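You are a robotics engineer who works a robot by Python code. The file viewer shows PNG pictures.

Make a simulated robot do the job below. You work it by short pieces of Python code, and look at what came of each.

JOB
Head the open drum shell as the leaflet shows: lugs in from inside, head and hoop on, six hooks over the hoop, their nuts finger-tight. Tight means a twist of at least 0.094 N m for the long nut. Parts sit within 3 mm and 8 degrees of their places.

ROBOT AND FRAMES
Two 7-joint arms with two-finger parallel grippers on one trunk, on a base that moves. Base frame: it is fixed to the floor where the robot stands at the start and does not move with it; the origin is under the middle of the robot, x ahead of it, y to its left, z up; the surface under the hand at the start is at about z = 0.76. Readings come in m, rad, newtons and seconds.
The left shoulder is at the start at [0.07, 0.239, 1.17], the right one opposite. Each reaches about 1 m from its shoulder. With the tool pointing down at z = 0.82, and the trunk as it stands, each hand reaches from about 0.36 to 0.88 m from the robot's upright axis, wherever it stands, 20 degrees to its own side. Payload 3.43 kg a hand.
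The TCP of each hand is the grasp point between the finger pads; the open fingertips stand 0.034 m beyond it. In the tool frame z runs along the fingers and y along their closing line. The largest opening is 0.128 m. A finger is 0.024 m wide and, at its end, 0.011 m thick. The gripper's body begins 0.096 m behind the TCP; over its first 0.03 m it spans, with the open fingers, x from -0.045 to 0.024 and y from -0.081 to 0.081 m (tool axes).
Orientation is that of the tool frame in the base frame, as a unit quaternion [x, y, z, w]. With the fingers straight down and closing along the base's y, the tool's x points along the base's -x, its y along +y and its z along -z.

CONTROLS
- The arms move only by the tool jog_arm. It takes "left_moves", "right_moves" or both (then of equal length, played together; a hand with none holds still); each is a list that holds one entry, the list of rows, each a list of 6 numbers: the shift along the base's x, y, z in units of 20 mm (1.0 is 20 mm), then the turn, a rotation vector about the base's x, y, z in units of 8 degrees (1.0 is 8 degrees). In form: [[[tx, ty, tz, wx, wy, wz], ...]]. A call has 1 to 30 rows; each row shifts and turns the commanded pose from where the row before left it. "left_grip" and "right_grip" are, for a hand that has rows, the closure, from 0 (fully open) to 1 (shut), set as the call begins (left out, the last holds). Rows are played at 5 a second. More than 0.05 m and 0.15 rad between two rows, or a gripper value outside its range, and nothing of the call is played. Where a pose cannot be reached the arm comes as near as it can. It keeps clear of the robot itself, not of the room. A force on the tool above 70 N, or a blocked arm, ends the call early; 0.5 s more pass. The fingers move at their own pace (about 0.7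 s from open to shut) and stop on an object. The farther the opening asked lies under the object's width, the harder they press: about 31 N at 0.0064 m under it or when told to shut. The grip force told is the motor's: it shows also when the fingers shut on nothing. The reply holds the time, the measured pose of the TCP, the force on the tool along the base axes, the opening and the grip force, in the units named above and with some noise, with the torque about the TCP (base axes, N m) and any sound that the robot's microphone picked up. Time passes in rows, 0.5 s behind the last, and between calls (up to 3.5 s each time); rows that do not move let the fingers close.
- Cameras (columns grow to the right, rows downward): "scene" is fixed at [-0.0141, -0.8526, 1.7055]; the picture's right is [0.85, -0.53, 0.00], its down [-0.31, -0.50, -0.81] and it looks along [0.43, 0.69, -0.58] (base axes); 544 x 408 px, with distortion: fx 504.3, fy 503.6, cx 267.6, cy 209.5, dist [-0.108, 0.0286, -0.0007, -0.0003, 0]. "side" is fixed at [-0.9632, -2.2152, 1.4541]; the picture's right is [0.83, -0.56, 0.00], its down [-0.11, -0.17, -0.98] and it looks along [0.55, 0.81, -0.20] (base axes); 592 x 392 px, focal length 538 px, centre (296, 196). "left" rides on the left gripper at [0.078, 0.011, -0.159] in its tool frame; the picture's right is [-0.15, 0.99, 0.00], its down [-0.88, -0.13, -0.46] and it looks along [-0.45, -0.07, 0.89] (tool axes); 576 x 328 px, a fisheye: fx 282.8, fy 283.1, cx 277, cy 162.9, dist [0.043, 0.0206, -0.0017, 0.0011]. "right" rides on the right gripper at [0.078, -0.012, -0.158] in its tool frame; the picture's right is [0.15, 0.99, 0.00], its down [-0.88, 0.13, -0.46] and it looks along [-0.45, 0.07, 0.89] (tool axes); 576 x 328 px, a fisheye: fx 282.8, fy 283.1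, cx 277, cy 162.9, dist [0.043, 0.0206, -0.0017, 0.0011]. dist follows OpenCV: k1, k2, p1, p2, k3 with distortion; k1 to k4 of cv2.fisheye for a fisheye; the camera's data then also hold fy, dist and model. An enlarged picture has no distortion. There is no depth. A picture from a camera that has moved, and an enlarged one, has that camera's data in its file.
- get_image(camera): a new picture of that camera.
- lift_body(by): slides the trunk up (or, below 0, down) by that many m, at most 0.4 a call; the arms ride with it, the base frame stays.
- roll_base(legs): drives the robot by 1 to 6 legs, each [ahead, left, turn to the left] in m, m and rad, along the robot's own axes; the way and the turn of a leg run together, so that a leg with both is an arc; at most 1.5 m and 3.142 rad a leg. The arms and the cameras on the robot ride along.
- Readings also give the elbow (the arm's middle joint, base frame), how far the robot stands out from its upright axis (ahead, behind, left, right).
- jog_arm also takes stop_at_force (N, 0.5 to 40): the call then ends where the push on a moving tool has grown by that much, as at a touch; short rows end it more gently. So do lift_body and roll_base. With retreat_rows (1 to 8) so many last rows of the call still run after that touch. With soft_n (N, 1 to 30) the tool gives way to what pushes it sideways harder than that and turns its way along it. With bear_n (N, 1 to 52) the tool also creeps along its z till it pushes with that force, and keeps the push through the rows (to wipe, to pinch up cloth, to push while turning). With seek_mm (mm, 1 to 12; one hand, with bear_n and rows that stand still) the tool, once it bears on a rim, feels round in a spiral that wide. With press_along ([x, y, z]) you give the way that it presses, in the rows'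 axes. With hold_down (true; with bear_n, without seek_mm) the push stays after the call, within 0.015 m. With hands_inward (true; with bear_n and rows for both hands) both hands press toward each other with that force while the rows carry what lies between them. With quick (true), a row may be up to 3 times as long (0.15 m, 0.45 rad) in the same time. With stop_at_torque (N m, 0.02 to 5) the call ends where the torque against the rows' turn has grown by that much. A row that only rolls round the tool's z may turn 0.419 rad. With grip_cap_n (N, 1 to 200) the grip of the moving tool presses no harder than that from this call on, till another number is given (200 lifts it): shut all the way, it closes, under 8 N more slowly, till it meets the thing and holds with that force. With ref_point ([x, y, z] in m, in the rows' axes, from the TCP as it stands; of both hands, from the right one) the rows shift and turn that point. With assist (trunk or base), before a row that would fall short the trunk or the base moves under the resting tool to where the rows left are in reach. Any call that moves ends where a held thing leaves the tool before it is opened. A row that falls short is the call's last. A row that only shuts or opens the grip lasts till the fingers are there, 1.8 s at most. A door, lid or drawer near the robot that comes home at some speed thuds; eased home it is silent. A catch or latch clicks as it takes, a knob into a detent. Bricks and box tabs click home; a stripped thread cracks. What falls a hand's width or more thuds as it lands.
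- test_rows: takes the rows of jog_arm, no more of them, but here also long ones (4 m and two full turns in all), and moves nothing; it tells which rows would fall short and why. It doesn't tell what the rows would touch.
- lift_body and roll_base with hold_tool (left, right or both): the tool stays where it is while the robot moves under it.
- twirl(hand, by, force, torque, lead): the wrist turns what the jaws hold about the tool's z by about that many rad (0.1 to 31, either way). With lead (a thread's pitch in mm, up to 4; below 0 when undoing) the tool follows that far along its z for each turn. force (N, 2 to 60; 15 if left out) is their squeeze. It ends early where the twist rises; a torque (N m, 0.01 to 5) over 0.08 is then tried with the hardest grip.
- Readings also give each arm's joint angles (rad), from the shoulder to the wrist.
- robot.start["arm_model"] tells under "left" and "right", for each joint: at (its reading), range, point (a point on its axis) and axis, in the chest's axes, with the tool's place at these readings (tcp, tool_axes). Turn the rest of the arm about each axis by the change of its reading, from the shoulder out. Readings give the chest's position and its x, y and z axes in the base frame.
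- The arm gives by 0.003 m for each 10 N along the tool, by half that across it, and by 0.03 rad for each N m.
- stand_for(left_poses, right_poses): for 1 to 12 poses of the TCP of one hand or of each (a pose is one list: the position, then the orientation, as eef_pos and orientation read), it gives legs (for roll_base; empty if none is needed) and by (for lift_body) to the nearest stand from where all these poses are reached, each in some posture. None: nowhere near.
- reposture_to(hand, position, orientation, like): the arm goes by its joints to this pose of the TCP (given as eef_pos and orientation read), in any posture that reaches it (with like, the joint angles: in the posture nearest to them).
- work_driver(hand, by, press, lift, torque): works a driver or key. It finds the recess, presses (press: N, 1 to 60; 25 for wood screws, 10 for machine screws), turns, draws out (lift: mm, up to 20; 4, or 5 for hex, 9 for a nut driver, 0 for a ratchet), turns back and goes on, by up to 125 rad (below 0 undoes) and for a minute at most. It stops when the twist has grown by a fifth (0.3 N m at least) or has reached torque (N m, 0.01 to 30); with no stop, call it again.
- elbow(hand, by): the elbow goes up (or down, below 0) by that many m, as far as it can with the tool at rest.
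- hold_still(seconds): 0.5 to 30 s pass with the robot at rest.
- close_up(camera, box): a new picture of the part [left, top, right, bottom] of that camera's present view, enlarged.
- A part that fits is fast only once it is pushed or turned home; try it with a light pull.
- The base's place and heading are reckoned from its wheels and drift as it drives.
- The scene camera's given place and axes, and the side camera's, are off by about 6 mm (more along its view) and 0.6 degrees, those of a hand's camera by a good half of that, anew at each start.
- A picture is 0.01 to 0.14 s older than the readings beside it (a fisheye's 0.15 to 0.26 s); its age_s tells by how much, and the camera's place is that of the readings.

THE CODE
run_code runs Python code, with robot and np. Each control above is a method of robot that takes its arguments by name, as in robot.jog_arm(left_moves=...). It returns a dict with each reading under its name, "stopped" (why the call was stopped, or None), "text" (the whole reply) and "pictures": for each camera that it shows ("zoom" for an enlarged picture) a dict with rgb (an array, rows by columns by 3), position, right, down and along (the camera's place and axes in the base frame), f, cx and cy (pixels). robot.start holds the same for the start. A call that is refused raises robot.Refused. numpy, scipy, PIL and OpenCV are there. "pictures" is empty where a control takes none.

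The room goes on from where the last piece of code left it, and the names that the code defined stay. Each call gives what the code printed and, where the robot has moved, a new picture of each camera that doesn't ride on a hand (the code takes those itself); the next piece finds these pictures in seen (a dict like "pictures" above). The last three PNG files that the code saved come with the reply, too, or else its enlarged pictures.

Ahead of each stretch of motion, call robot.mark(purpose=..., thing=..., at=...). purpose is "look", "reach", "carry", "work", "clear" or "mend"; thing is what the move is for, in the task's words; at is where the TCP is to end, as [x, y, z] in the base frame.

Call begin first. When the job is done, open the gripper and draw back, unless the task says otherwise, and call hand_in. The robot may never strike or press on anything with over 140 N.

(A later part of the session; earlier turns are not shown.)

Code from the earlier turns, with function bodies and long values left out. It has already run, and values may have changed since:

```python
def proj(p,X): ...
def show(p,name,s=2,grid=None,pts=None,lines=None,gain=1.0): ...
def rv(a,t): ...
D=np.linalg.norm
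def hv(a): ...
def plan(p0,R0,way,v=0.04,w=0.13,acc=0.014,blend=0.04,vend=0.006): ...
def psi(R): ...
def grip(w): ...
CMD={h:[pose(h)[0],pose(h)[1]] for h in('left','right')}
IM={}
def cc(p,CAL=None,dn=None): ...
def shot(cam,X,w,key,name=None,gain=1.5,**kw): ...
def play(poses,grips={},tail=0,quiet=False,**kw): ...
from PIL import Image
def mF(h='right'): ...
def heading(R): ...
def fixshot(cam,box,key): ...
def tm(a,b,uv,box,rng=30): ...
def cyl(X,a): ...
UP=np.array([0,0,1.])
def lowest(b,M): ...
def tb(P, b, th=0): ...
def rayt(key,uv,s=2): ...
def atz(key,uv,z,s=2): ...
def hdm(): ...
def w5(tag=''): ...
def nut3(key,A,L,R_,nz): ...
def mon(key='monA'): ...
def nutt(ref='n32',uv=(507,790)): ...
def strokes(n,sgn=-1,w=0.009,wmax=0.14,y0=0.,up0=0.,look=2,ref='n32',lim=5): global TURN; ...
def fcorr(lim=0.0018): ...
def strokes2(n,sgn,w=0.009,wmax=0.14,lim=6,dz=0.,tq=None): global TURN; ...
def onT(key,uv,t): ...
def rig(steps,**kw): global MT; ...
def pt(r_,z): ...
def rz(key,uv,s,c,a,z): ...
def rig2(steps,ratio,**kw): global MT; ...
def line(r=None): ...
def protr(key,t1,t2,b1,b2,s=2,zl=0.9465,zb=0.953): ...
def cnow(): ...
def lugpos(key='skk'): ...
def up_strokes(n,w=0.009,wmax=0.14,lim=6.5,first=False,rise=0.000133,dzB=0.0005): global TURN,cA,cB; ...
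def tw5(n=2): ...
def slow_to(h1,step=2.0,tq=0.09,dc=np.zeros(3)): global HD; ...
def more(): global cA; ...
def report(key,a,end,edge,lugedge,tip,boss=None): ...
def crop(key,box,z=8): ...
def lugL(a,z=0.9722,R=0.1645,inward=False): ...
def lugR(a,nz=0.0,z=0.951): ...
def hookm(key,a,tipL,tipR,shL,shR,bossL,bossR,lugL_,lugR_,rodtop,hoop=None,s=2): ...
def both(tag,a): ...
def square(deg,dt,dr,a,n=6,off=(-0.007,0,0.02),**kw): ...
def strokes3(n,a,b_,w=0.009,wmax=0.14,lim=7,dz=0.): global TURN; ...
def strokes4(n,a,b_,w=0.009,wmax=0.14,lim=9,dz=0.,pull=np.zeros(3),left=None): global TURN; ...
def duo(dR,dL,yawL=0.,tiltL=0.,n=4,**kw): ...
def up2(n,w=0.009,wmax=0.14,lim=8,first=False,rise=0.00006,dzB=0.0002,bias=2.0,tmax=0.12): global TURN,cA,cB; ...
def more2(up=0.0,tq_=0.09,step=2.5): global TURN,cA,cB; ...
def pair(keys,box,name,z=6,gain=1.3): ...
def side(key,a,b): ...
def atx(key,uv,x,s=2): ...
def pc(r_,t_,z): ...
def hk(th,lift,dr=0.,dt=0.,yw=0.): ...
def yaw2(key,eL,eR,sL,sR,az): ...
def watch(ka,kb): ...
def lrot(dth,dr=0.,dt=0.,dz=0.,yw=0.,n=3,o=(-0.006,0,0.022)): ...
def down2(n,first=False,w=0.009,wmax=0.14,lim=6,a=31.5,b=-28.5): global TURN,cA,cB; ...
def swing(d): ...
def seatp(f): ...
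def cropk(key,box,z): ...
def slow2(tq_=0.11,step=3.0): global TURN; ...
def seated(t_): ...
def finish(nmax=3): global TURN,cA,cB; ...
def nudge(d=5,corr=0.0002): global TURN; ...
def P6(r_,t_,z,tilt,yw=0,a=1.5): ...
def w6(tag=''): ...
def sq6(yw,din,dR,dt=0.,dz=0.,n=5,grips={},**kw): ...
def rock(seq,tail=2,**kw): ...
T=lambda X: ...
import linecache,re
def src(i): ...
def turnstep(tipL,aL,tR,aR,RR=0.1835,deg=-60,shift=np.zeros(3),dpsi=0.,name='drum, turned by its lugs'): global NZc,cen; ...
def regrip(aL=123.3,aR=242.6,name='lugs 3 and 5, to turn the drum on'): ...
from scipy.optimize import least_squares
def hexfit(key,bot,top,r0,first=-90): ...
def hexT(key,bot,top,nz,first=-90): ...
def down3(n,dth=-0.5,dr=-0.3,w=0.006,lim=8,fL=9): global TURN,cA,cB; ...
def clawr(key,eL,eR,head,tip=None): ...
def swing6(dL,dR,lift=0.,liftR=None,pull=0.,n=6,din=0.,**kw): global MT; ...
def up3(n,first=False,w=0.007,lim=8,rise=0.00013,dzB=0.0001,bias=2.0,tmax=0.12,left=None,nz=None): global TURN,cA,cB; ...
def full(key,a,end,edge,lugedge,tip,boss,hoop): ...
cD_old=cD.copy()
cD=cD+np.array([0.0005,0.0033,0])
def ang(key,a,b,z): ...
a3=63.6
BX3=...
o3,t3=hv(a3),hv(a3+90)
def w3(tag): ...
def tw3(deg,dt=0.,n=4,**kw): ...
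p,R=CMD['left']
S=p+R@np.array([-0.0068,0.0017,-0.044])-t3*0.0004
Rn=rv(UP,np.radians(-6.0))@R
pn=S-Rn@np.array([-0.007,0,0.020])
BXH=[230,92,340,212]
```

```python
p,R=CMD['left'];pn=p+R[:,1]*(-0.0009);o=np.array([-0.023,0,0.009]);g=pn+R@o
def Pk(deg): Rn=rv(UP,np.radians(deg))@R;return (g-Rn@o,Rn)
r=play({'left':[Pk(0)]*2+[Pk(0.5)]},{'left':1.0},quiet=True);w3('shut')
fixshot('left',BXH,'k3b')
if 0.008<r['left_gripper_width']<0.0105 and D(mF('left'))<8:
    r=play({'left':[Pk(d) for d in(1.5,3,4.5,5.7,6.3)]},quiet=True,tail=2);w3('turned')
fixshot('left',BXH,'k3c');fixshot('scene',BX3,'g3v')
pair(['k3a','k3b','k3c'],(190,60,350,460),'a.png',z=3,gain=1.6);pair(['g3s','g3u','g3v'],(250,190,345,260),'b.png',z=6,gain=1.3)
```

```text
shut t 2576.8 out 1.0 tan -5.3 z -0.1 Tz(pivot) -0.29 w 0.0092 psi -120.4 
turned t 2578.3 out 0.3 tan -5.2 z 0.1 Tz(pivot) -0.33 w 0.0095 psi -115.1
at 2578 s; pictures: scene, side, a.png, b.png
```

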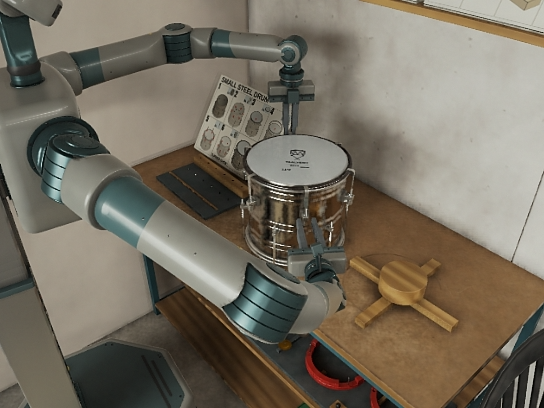

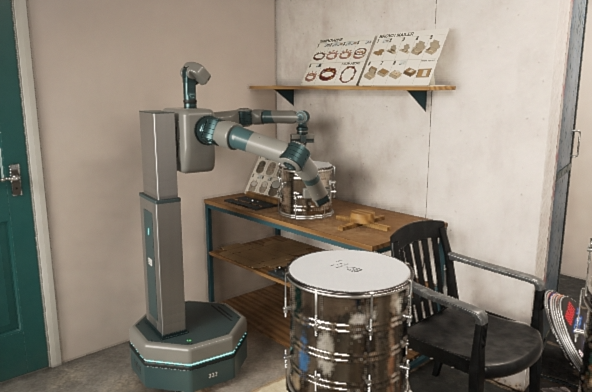

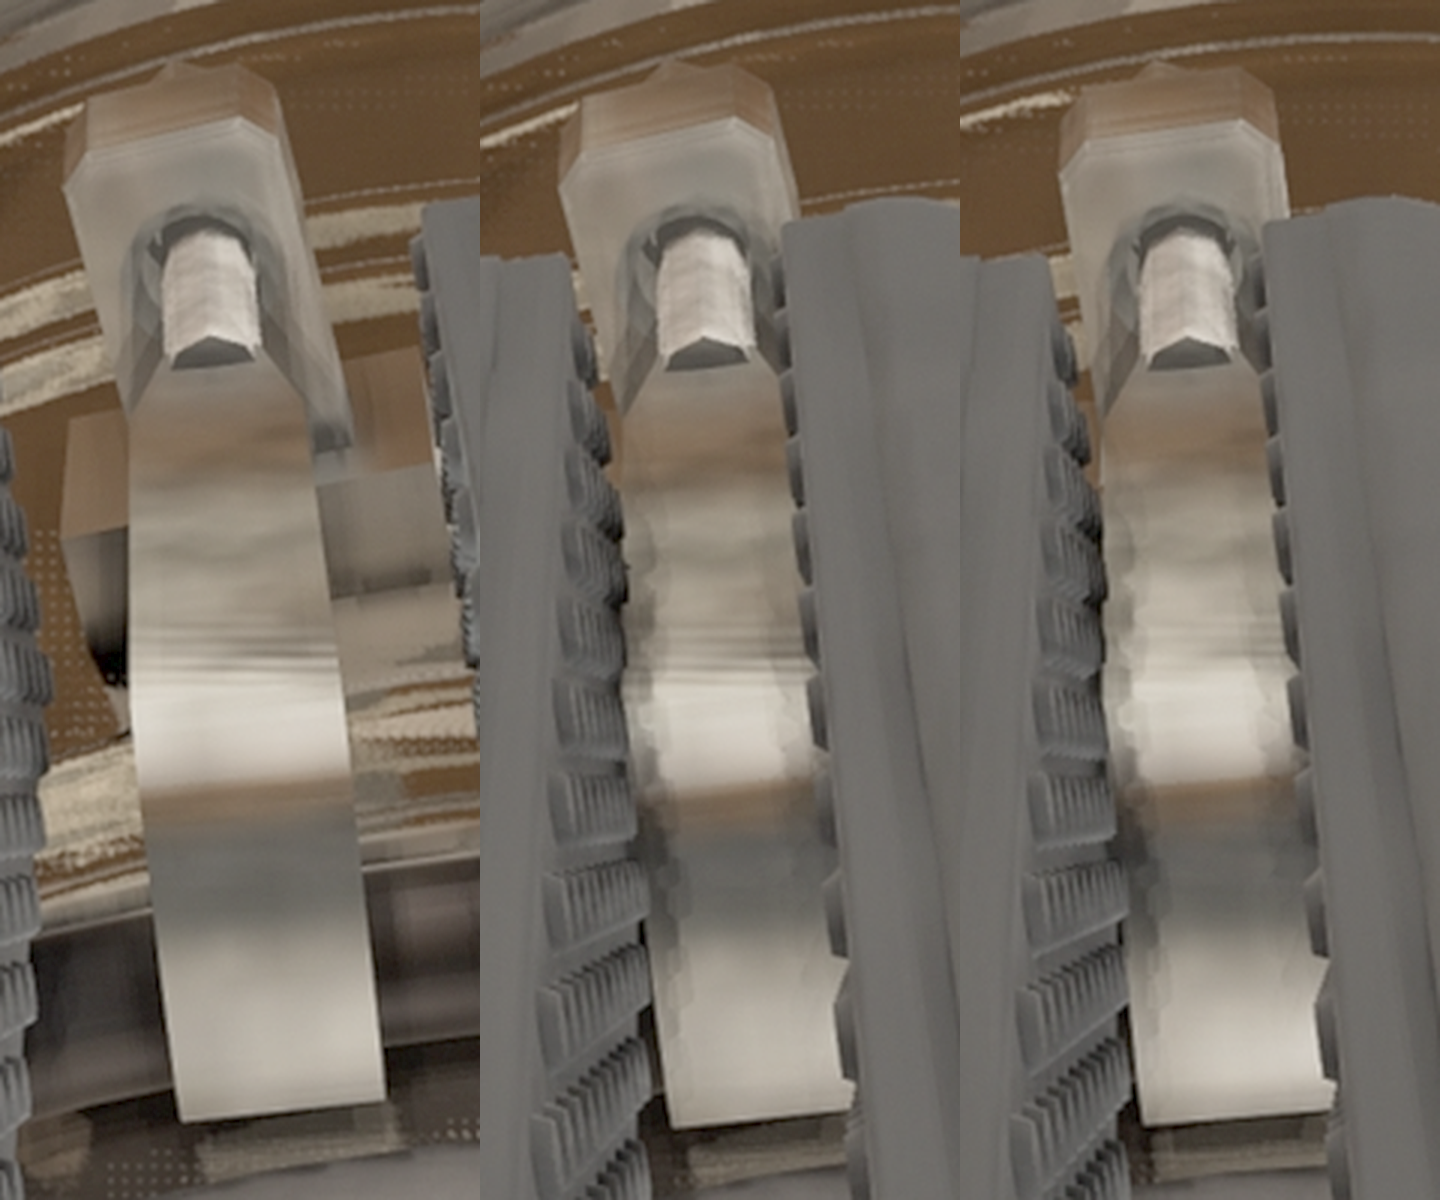

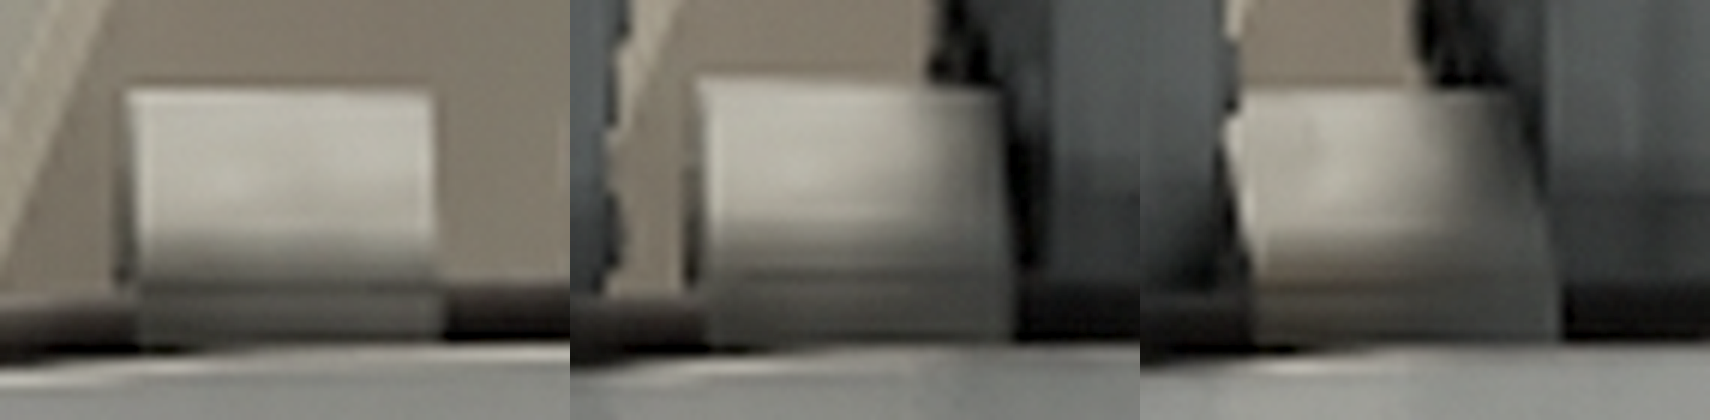

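```python
pair(['k3b','k3c'],(205,72,305,190),'a.png',z=8,gain=1.8)
for n_,uv,bx in[('nut corner',(505,166),(-24,-14,24,6)),('lug tip',(502,207),(-60,-18,60,18)),('rod top',(530,352),(-34,-16,34,16)),('claw end L',(510,868),(-14,-40,40,14))]:
    print(n_,tm('k3b','k3c',uv,bx,rng=12))
for key,e in(('k3b',[(508,872),(624,860)]),('k3c',[(500,870),(626,862)])):
    print(key,ang(key,e[0],e[1],1.0278)+90,psi(IM[key]['R']))
uv=proj(cc(IM['k3c']['raw']),np.r_[(cD+hv(a3)*0.163)[:2],0.935])[0]
BXQ=[int(uv[0]-14),int(uv[1]-14),int(uv[0]+14),int(uv[1]+14)];fixshot('left',BXQ,'k3d');show(cc(IM['k3d']),'b.png',s=2,gain=1.8)
```

```text
nut corner (array([-0.7, -1.6]), 0.52)
lug tip (array([14.1, -0.5]), 0.73)
rod top (array([ 1.6, -0.1]), 0.99)
claw end L (array([-4.8, -1.7]), 0.92)
k3b 58.39999204748987 -120.32669123634255
k3c 60.94277767547557 -114.92307794937697
at 2578 s; pictures: a.png, b.png
```

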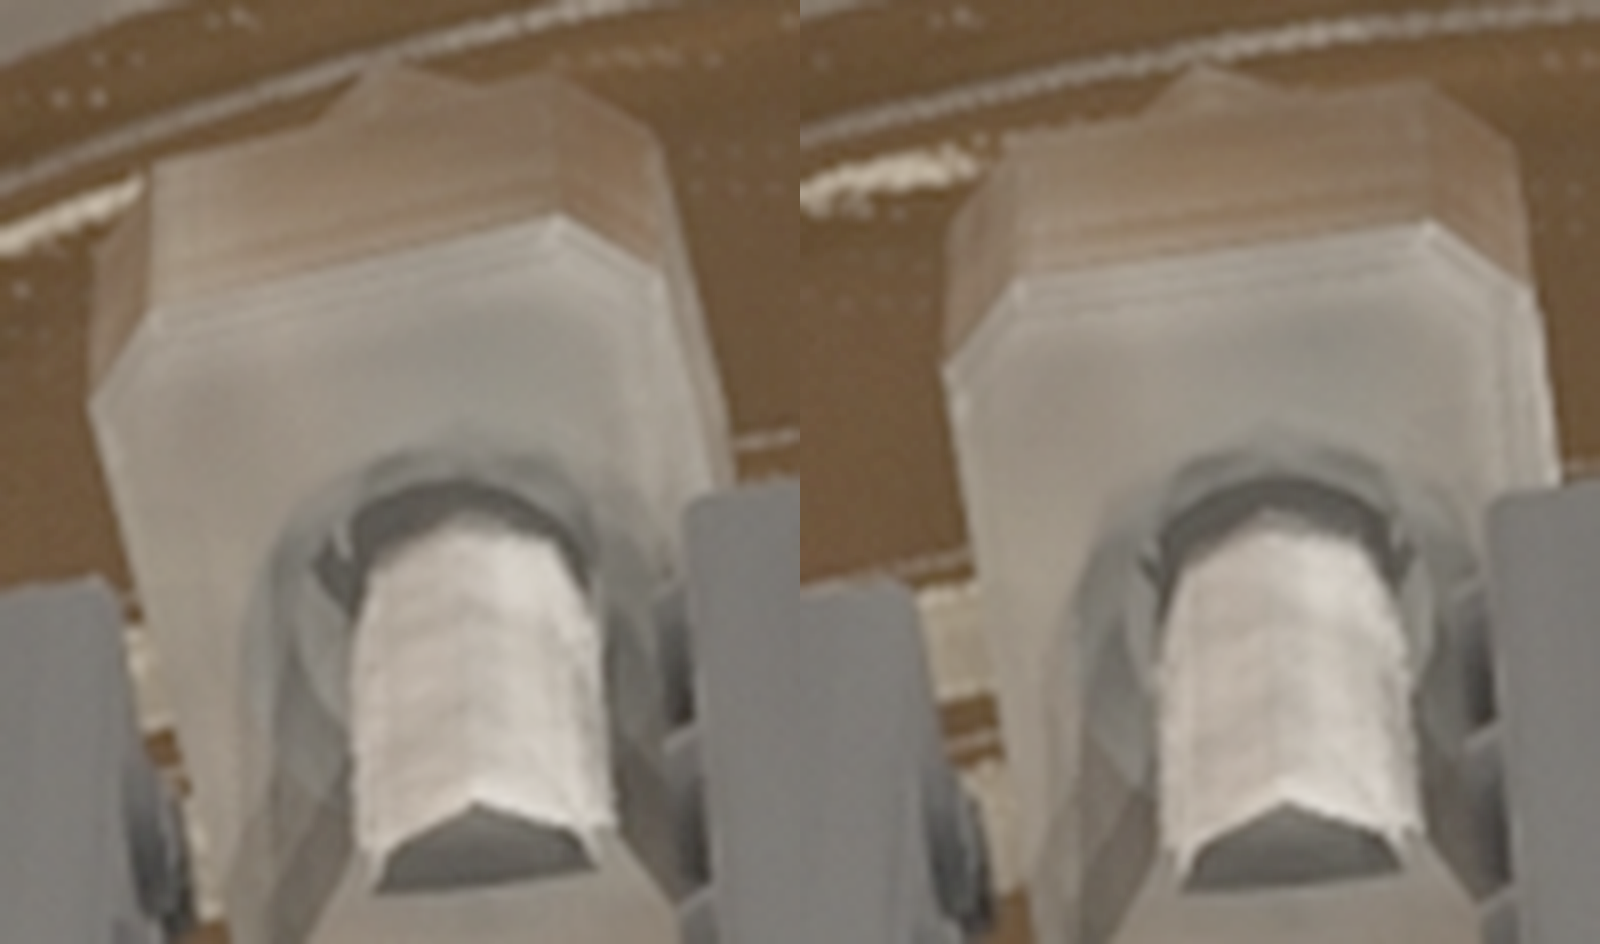

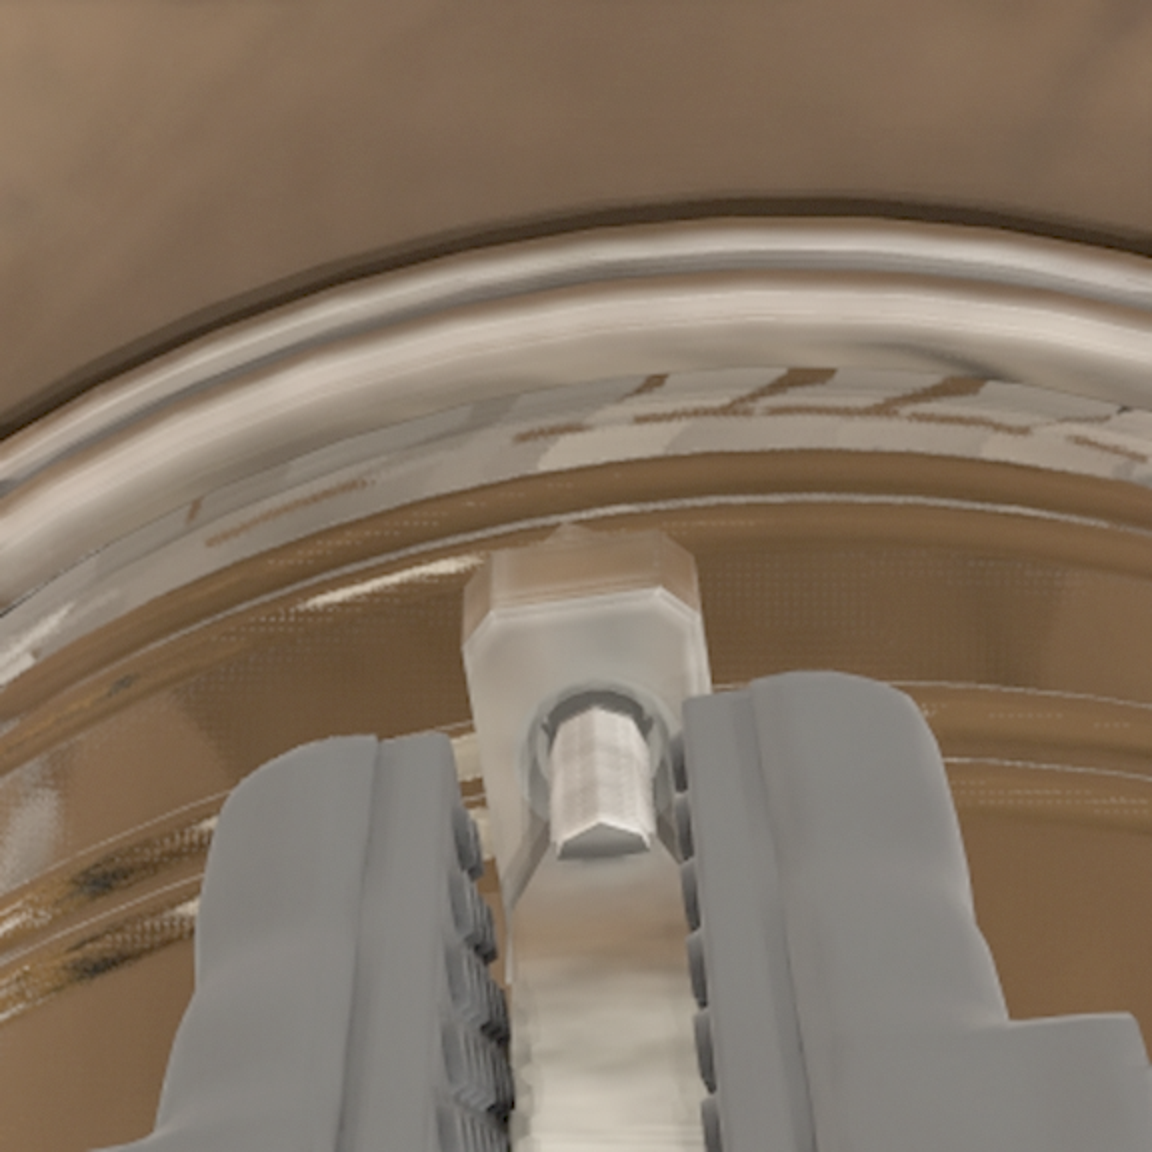

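```python
P=[(Pk(d)[0]-t3*s*1e-3,Pk(d)[1]) for d,s in((7,0.2),(7.8,0.4),(8.3,0.5))]
r=play({'left':P},quiet=True,tail=2);w3('turned')
p,R=CMD['left']
r=play({'left':[(p,R)]*2+[(p-t3*0.0004,rv(UP,np.radians(-1.5))@R)]},{'left':grip(0.026)},quiet=True,tail=1);w3('open')
fixshot('left',BXH,'k3e');show(cc(IM['k3e']),'a.png',s=2,gain=1.6)
fixshot('scene',BX3,'g3w');pair(['g3s','g3v','g3w'],(250,190,345,260),'b.png',z=6,gain=1.3)
shot('right',np.r_[(cD+hv(243.6)*0.157)[:2],0.96],130,'x6c','c.png')
```

```text
turned t 2579.4 out -0.2 tan -3.6 z 0.5 Tz(pivot) -0.32 w 0.0095 psi -113.0 
open t 2581.1 out -0.8 tan 0.6 z -0.6 Tz(pivot) 0.04 w 0.0262 psi -113.6
at 2581 s; pictures: scene, side, a.png, b.png, c.png
```

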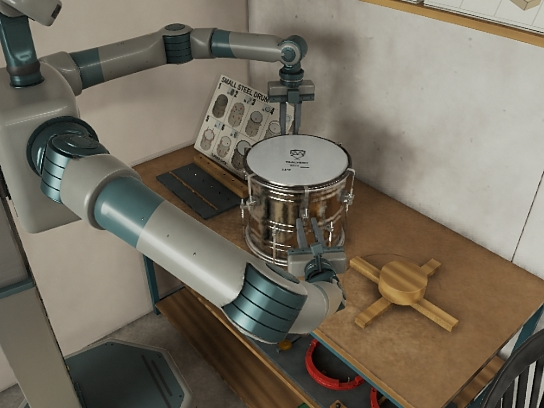

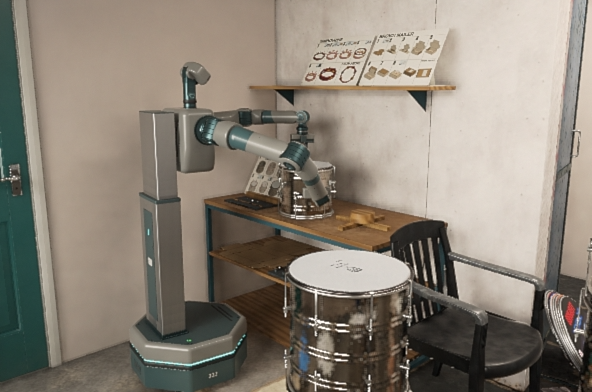

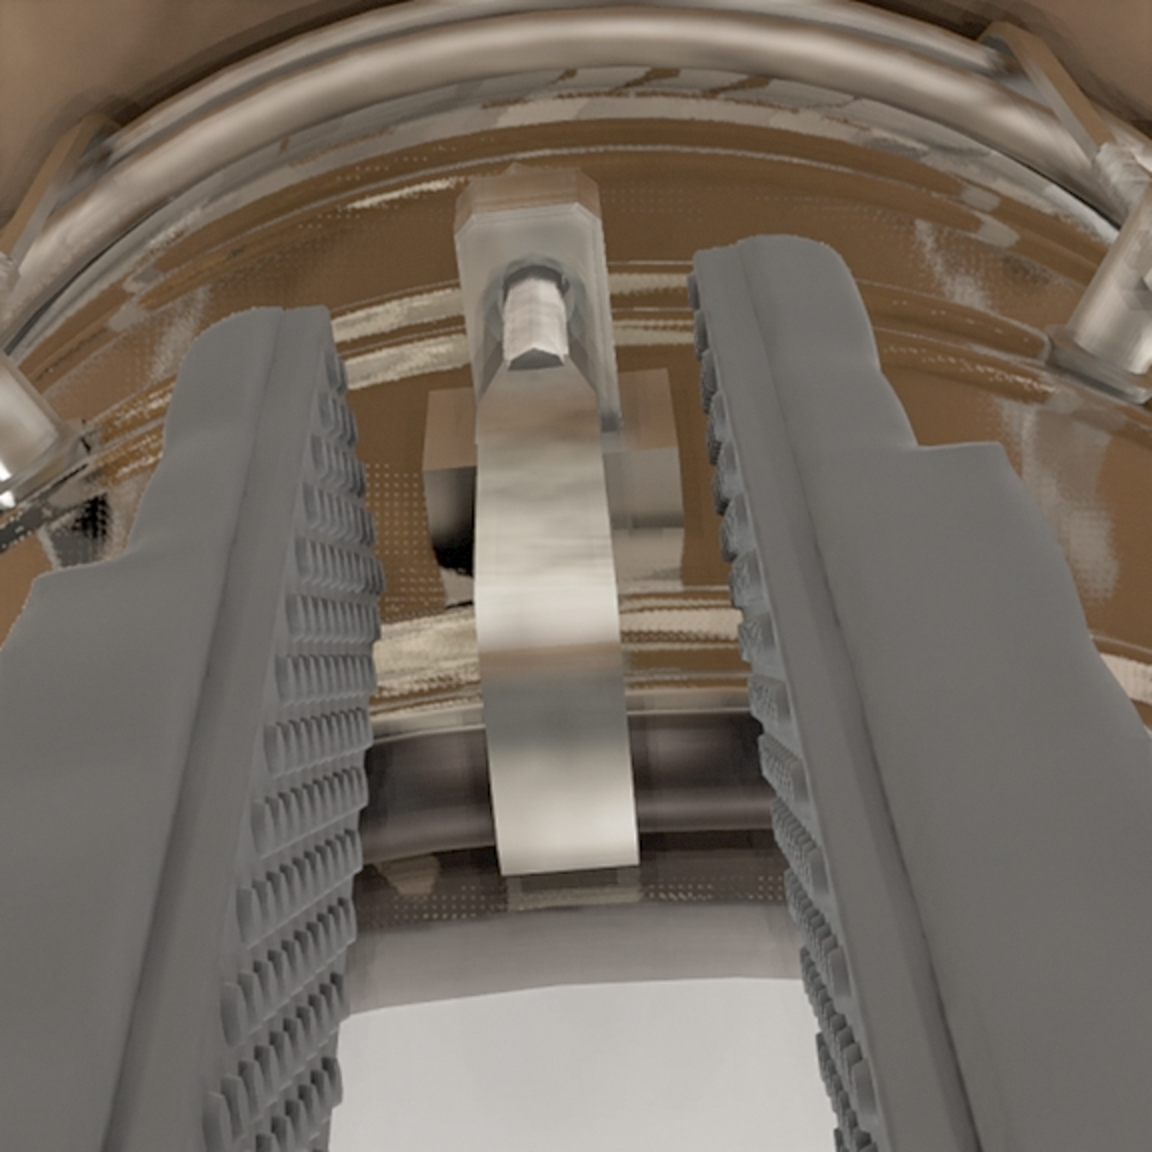

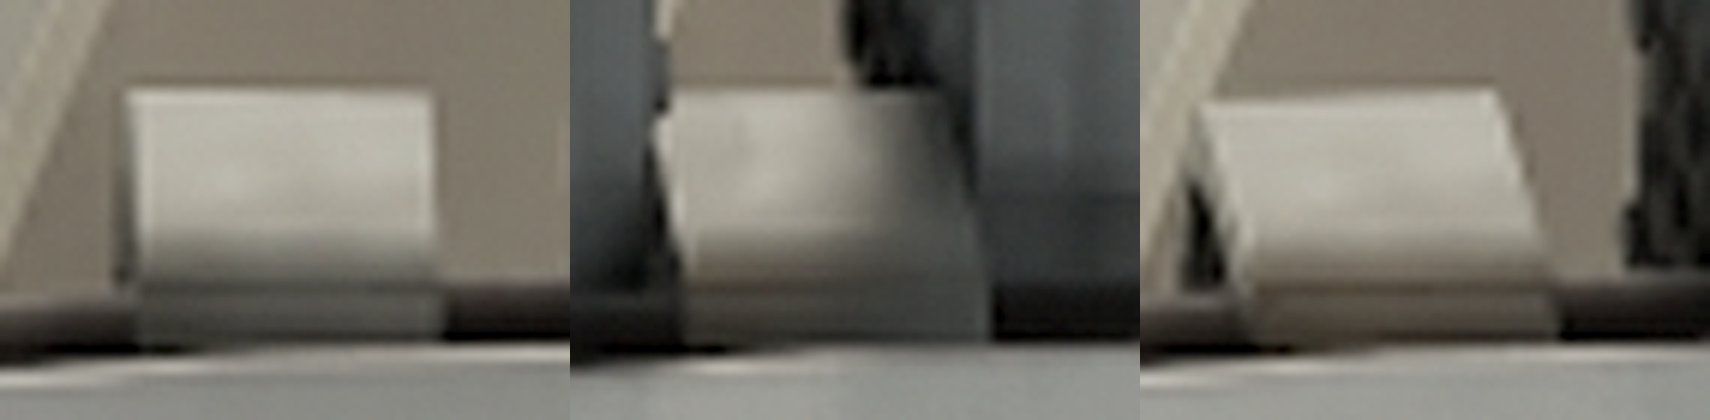

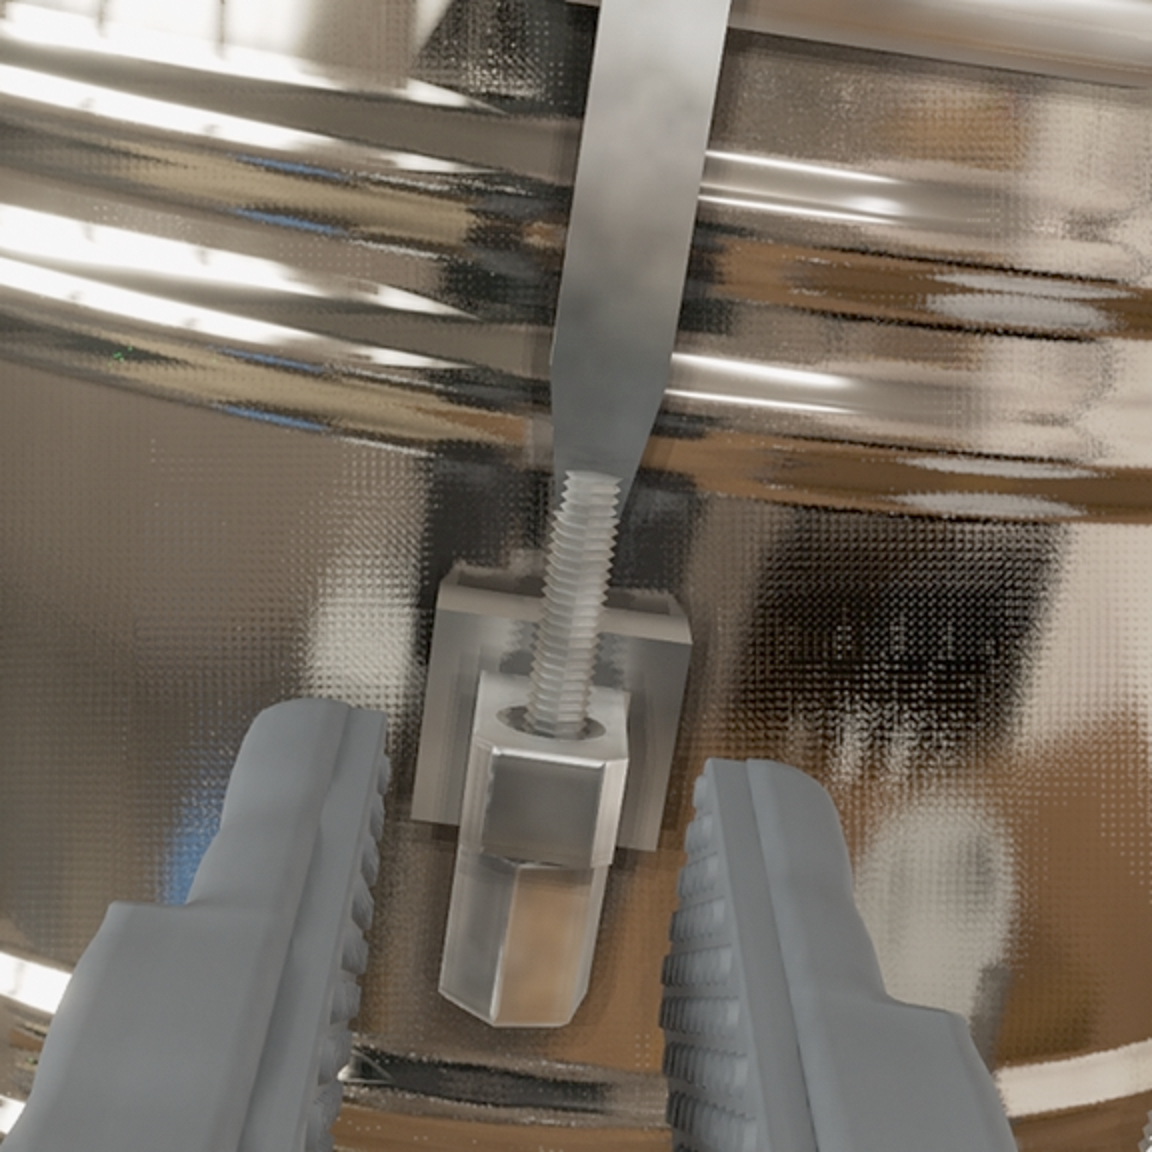

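```python
full('k3e',63.6,[(501,877),(639,864)],[(622,660),(637,840)],[(621,430),(600,220)],[(474,213),(578,202)],[(423,470),(677,447)],(629,713))
pair(['k3a','k3e'],(205,72,315,190),'a.png',z=7,gain=1.8)
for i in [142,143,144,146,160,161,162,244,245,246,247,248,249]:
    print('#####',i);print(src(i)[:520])
```

```text
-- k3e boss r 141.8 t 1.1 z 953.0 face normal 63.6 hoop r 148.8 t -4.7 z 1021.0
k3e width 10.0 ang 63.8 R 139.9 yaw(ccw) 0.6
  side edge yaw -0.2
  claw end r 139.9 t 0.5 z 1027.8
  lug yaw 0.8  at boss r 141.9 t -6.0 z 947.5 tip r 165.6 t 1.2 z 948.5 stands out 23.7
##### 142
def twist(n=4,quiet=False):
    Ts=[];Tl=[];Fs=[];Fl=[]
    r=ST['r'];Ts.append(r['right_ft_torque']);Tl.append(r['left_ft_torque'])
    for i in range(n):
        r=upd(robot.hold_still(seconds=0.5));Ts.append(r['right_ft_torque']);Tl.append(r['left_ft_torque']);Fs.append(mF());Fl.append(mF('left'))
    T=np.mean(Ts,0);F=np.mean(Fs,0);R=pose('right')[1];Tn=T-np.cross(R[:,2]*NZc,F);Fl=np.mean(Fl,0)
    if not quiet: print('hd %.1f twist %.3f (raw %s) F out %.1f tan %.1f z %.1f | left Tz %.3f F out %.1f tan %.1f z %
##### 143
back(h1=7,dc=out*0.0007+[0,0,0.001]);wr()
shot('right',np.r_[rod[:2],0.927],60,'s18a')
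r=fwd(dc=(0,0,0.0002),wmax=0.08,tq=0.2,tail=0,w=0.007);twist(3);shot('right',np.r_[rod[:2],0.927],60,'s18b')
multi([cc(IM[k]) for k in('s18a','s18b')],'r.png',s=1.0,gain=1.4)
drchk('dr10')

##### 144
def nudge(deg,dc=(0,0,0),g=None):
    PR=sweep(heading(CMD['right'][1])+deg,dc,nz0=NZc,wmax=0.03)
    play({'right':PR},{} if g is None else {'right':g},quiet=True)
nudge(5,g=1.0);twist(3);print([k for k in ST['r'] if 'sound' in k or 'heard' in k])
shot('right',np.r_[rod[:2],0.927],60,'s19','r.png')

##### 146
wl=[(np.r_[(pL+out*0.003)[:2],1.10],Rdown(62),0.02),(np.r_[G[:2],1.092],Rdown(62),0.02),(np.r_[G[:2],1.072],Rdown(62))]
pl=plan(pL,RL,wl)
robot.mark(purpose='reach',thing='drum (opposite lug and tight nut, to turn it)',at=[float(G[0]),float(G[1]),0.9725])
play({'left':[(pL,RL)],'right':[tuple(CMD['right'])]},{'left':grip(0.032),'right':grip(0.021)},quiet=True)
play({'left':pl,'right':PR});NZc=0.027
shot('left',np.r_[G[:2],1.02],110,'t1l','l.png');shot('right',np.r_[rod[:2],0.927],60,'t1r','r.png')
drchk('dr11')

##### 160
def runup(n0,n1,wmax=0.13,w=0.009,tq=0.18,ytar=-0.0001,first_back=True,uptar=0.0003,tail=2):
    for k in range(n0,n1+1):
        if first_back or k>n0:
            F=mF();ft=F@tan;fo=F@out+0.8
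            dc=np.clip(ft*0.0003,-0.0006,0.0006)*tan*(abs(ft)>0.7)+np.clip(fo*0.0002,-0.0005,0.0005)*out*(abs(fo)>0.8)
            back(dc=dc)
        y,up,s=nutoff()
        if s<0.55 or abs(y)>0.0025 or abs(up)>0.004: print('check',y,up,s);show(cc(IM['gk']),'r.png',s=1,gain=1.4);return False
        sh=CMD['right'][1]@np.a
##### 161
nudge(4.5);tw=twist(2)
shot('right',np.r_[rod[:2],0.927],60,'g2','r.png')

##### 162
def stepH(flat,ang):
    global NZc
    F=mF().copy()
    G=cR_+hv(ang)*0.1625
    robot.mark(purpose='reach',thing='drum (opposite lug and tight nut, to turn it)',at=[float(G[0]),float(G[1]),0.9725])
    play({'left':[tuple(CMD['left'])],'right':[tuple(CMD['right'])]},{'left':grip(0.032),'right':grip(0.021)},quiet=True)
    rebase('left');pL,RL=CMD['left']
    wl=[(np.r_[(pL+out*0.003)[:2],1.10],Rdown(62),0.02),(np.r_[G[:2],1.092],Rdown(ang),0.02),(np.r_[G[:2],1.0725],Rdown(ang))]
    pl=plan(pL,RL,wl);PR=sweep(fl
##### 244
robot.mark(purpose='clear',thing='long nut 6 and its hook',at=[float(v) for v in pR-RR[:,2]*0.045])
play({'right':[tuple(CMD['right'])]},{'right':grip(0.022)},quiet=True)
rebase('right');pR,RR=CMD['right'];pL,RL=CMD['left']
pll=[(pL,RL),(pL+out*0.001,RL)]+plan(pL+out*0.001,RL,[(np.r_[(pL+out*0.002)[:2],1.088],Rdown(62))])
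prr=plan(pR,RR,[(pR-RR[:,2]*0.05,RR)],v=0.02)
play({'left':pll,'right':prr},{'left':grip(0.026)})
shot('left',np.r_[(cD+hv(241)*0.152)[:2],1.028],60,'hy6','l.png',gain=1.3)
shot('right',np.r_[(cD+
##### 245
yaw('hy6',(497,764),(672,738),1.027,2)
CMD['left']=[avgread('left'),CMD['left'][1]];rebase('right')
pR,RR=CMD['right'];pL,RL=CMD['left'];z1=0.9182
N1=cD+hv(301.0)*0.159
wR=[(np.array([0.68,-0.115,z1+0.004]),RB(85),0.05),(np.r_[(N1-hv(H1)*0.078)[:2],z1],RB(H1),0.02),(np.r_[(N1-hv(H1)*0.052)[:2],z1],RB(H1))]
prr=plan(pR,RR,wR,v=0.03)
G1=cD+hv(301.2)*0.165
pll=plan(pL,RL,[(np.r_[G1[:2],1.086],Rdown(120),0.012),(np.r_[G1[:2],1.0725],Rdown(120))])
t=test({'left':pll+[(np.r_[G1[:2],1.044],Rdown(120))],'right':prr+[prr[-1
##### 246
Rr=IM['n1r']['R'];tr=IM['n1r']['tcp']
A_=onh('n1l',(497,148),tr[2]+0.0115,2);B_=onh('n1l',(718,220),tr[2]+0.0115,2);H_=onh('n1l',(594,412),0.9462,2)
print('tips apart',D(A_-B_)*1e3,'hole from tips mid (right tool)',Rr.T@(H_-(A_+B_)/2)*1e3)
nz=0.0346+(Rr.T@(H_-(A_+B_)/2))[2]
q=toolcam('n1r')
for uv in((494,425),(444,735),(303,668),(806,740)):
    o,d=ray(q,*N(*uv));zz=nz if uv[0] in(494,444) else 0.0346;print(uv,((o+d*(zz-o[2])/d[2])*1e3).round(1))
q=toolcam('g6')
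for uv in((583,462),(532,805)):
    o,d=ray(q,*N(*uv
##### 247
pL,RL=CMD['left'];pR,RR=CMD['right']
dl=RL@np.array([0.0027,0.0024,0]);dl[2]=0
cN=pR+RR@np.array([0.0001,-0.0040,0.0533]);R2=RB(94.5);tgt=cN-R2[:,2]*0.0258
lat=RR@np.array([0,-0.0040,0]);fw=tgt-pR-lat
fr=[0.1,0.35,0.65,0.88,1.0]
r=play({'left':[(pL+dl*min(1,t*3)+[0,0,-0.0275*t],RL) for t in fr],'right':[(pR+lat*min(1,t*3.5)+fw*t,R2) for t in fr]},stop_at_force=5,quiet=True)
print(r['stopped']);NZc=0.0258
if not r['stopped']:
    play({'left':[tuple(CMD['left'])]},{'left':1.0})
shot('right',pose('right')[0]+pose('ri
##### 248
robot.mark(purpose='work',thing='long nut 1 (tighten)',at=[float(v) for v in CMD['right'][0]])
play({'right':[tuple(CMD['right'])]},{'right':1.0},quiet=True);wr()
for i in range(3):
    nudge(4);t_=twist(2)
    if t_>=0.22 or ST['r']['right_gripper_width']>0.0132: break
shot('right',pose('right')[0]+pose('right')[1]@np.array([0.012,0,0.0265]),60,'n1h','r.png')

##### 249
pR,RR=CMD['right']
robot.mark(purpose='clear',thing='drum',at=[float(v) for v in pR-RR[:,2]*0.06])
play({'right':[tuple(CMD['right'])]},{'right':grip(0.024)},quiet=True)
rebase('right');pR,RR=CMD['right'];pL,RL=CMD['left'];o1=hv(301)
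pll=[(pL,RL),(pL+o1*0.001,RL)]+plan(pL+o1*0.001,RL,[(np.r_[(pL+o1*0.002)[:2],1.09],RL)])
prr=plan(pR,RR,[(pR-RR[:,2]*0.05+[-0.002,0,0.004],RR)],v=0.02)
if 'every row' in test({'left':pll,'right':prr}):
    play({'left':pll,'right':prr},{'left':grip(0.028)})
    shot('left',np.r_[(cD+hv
at 2581 s; pictures: a.png
```

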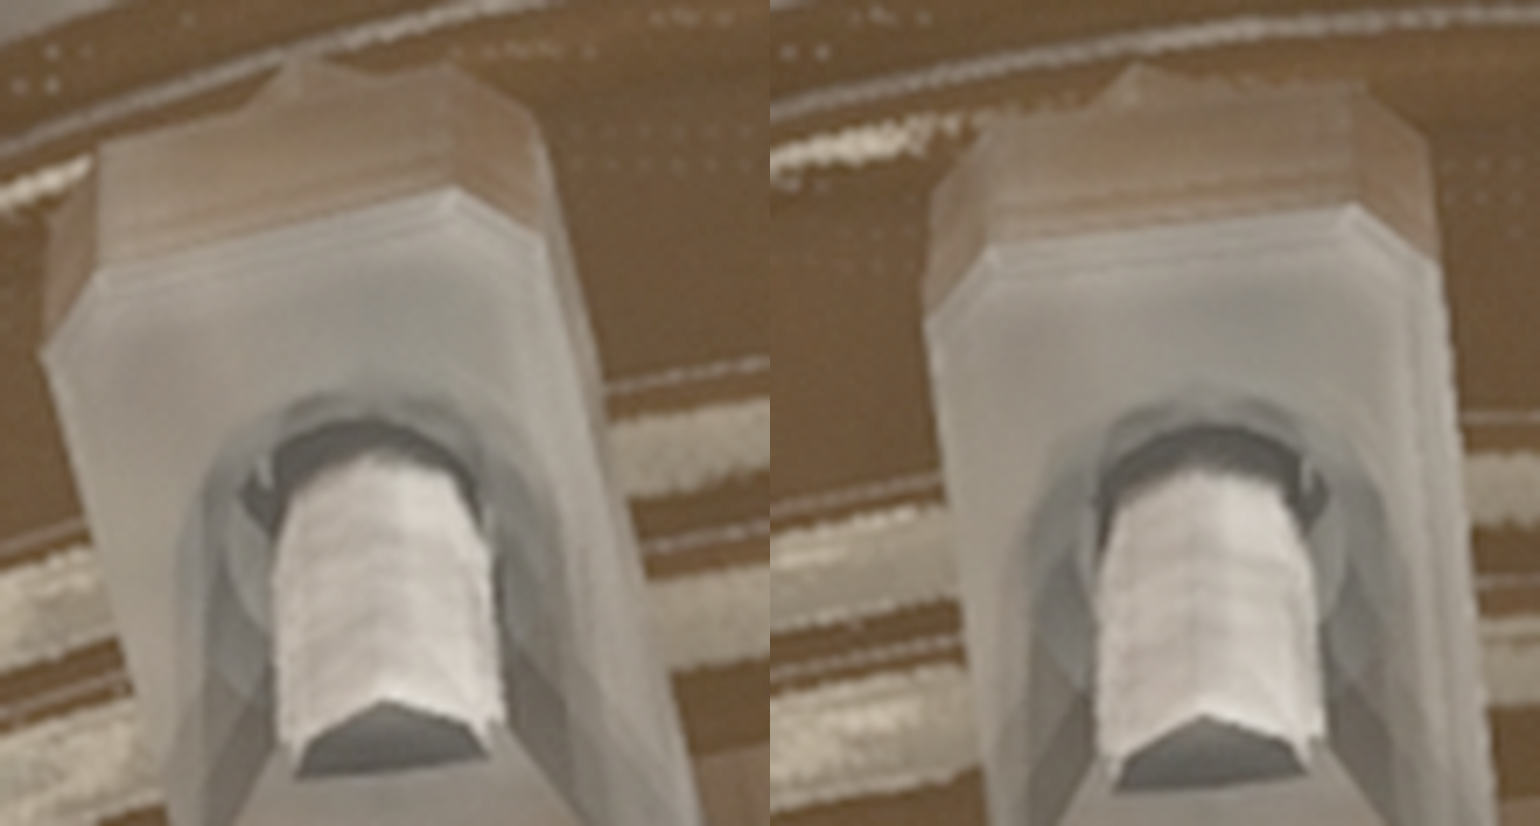

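```python
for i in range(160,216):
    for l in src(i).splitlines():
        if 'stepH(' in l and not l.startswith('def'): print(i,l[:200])
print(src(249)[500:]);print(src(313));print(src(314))
print([k for k in('n1h','fin1','fin6','n3k','q5r','h5b','h4a','tk_r','g2','h3b') if k in IM])
```

```text
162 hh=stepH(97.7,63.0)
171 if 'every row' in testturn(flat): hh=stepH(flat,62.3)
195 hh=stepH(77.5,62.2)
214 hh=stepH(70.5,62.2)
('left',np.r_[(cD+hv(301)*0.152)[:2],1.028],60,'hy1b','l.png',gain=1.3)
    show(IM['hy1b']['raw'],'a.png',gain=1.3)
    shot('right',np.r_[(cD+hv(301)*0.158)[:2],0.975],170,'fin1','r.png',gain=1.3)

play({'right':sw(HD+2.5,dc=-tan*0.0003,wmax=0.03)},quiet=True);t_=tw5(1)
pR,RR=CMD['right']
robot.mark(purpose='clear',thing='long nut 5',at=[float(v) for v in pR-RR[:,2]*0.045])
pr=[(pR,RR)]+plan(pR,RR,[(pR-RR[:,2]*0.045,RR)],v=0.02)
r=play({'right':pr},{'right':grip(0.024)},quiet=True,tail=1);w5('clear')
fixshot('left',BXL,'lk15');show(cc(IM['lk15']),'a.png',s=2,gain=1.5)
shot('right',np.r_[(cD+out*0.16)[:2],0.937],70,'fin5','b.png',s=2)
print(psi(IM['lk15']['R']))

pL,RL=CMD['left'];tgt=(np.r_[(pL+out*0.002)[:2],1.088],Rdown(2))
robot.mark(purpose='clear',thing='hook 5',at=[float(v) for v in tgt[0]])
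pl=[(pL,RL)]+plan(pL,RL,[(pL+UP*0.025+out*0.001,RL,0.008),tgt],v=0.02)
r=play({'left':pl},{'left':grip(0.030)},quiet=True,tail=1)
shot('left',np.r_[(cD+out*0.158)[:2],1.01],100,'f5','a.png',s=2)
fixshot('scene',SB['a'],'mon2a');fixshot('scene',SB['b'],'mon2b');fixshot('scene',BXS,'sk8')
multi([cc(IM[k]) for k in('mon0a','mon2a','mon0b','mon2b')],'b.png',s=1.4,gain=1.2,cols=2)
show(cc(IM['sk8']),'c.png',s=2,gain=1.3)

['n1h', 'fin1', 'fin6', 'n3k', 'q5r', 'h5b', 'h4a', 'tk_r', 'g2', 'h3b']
at 2581 s; pictures: none, as the robot has not moved
```

```python
def cropat(key,X,wmm,px=500,gain=1.5):
    cam=cc(IM[key]);uv=proj(cam,np.array([X,X+UP*wmm*1e-3]));s_=D(uv[1]-uv[0]);h=max(s_,0.75*wmm*1e-3*cam['f']/D(X-np.array(cam['position'])));u,v=uv[0]
    a=255*(np.asarray(cam['rgb'])/255.)**(1/gain);im=Image.fromarray(a.astype(np.uint8))
    box=(u-h+.5,v-h+.5,u+h+.5,v+h+.5);return im.transform((px,px),Image.EXTENT,box,Image.BICUBIC),box
def nutat(a,c=None): return np.r_[((cD if c is None else c)+hv(a)*0.158)[:2],0.932]
for k_ in('fin5','h5x','h4c','fin1','n3k','h4a','h5b'):
    print(k_,'heading %.1f'%heading(IM[k_]['R']),IM[k_]['tcp'].round(4))
items=[('fin5',181),('h5x',243),('h4a',181),('h4c',242),('fin1',301),('n3k',181.8)]
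W=Image.new('RGB',(1500,1000));CB={}
for i,(k_,a) in enumerate(items):
    im,box=cropat(k_,nutat(a,cD_old),22);CB[k_]=box;W.paste(im,((i%3)*500,(i//3)*500))
W.save('a.png')
```

```text
fin5 heading -9.7 [0.448  0.1275 0.9183]
h5x heading 62.8 [ 0.5744 -0.0822  0.9527]
h4c heading 62.8 [ 0.5746 -0.0823  0.9531]
fin1 heading 102.7 [ 0.7729 -0.0866  0.92  ]
n3k heading 19.6 [0.4939 0.1054 0.9231]
h4a heading 1.1 [0.4467 0.1178 0.9527]
h5b heading 2.1 [0.4927 0.1168 0.953 ]
at 2581 s; pictures: a.png
```

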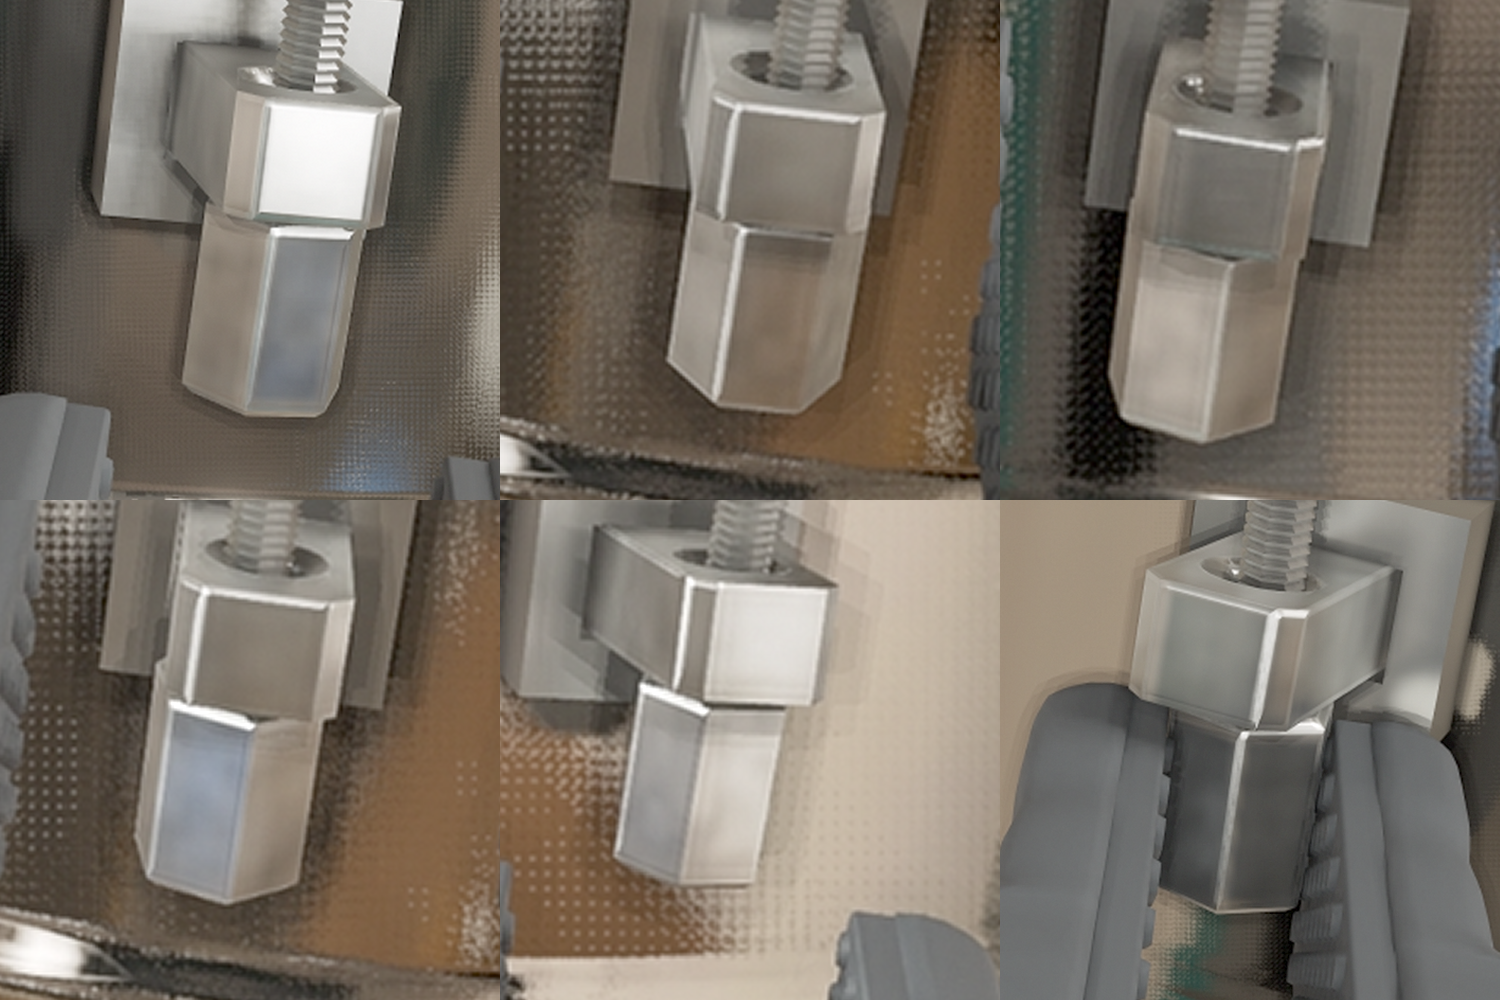

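```python
def nutphi(key,pts,box,px,a,order=1):
    cam=cc(IM[key]);uv=np.array([[box[0]+(x+.5)*(box[2]-box[0])/px-.5,box[1]+(y+.5)*(box[3]-box[1])/px-.5] for x,y in pts]);k_=px/(box[2]-box[0])
    o=np.array(cam['position']);best=None;X0=nutat(a,cD_old);v=np.degrees(np.arctan2(*(o-X0)[[1,0]]))
    for s0 in(-30,0,30):
        def f(q):
            P=np.array([np.r_[X0[:2]+q[:2]*1e-3,0.921+q[2]*1e-3]+hv(v+q[3]+order*60*(i-(len(pts)-1)/2))*q[4]*1e-3 for i in range(len(pts))])
            return np.r_[((proj(cam,P)-uv)*k_*[1/1.5,1/4]).ravel(),q[2]/2,q[0]/4,q[1]/4,(q[4]-7.35)/0.15]
        s=least_squares(f,[0,0,0,s0,7.35])
        if best is None or s.cost<best.cost: best=s
    ab=v+best.x[3]-order*60*(len(pts)-1)/2;print(key,'corner at %.1f to the radius (cost %.1f)'%((ab-a+30)%60-30,best.cost));return ab
for k_,pts,a in[('fin5',[(182,385),(247,414),(322,416),(338,388)],181.0),('h5x',[(167,360),(214,408),(297,413),(340,378)],243.0),('h4a',[(108,375),(122,418),(204,442),(274,422)],180.7),('h4c',[(134,340),(147,375),(226,403),(298,384)],242.0),('fin1',[(114,355),(180,383),(252,384)],301.2),('n3k',[(160,390),(219,412),(297,403)],181.8)]:
    nutphi(k_,pts,CB[k_],500,a)
shot('scene',nutat(303.6),16,'z1n');fixshot('scene',[270,205,282,215],'tmp')
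W=Image.new('RGB',(1500,1000))
for i,(k_,X) in enumerate([('z1n',nutat(303.6)),('x2s',nutat(3.6)),('x3s',nutat(63.6)),('y5',nutat(183.6)),('yall',nutat(303.6)),('f6s',nutat(1.5,cD_old))]):
    im,box=cropat(k_,X,20,gain=1.3);CB[k_]=box;W.paste(im,((i%3)*500,(i//3)*500))
W.save('a.png')
```

```text
fin5 corner at -20.7 to the radius (cost 3.0)
h5x corner at -27.9 to the radius (cost 4.8)
h4a corner at 11.9 to the radius (cost 2.4)
h4c corner at 10.9 to the radius (cost 2.9)
fin1 corner at -23.4 to the radius (cost 1.3)
n3k corner at 8.2 to the radius (cost 5.0)
at 2581 s; pictures: a.png
```

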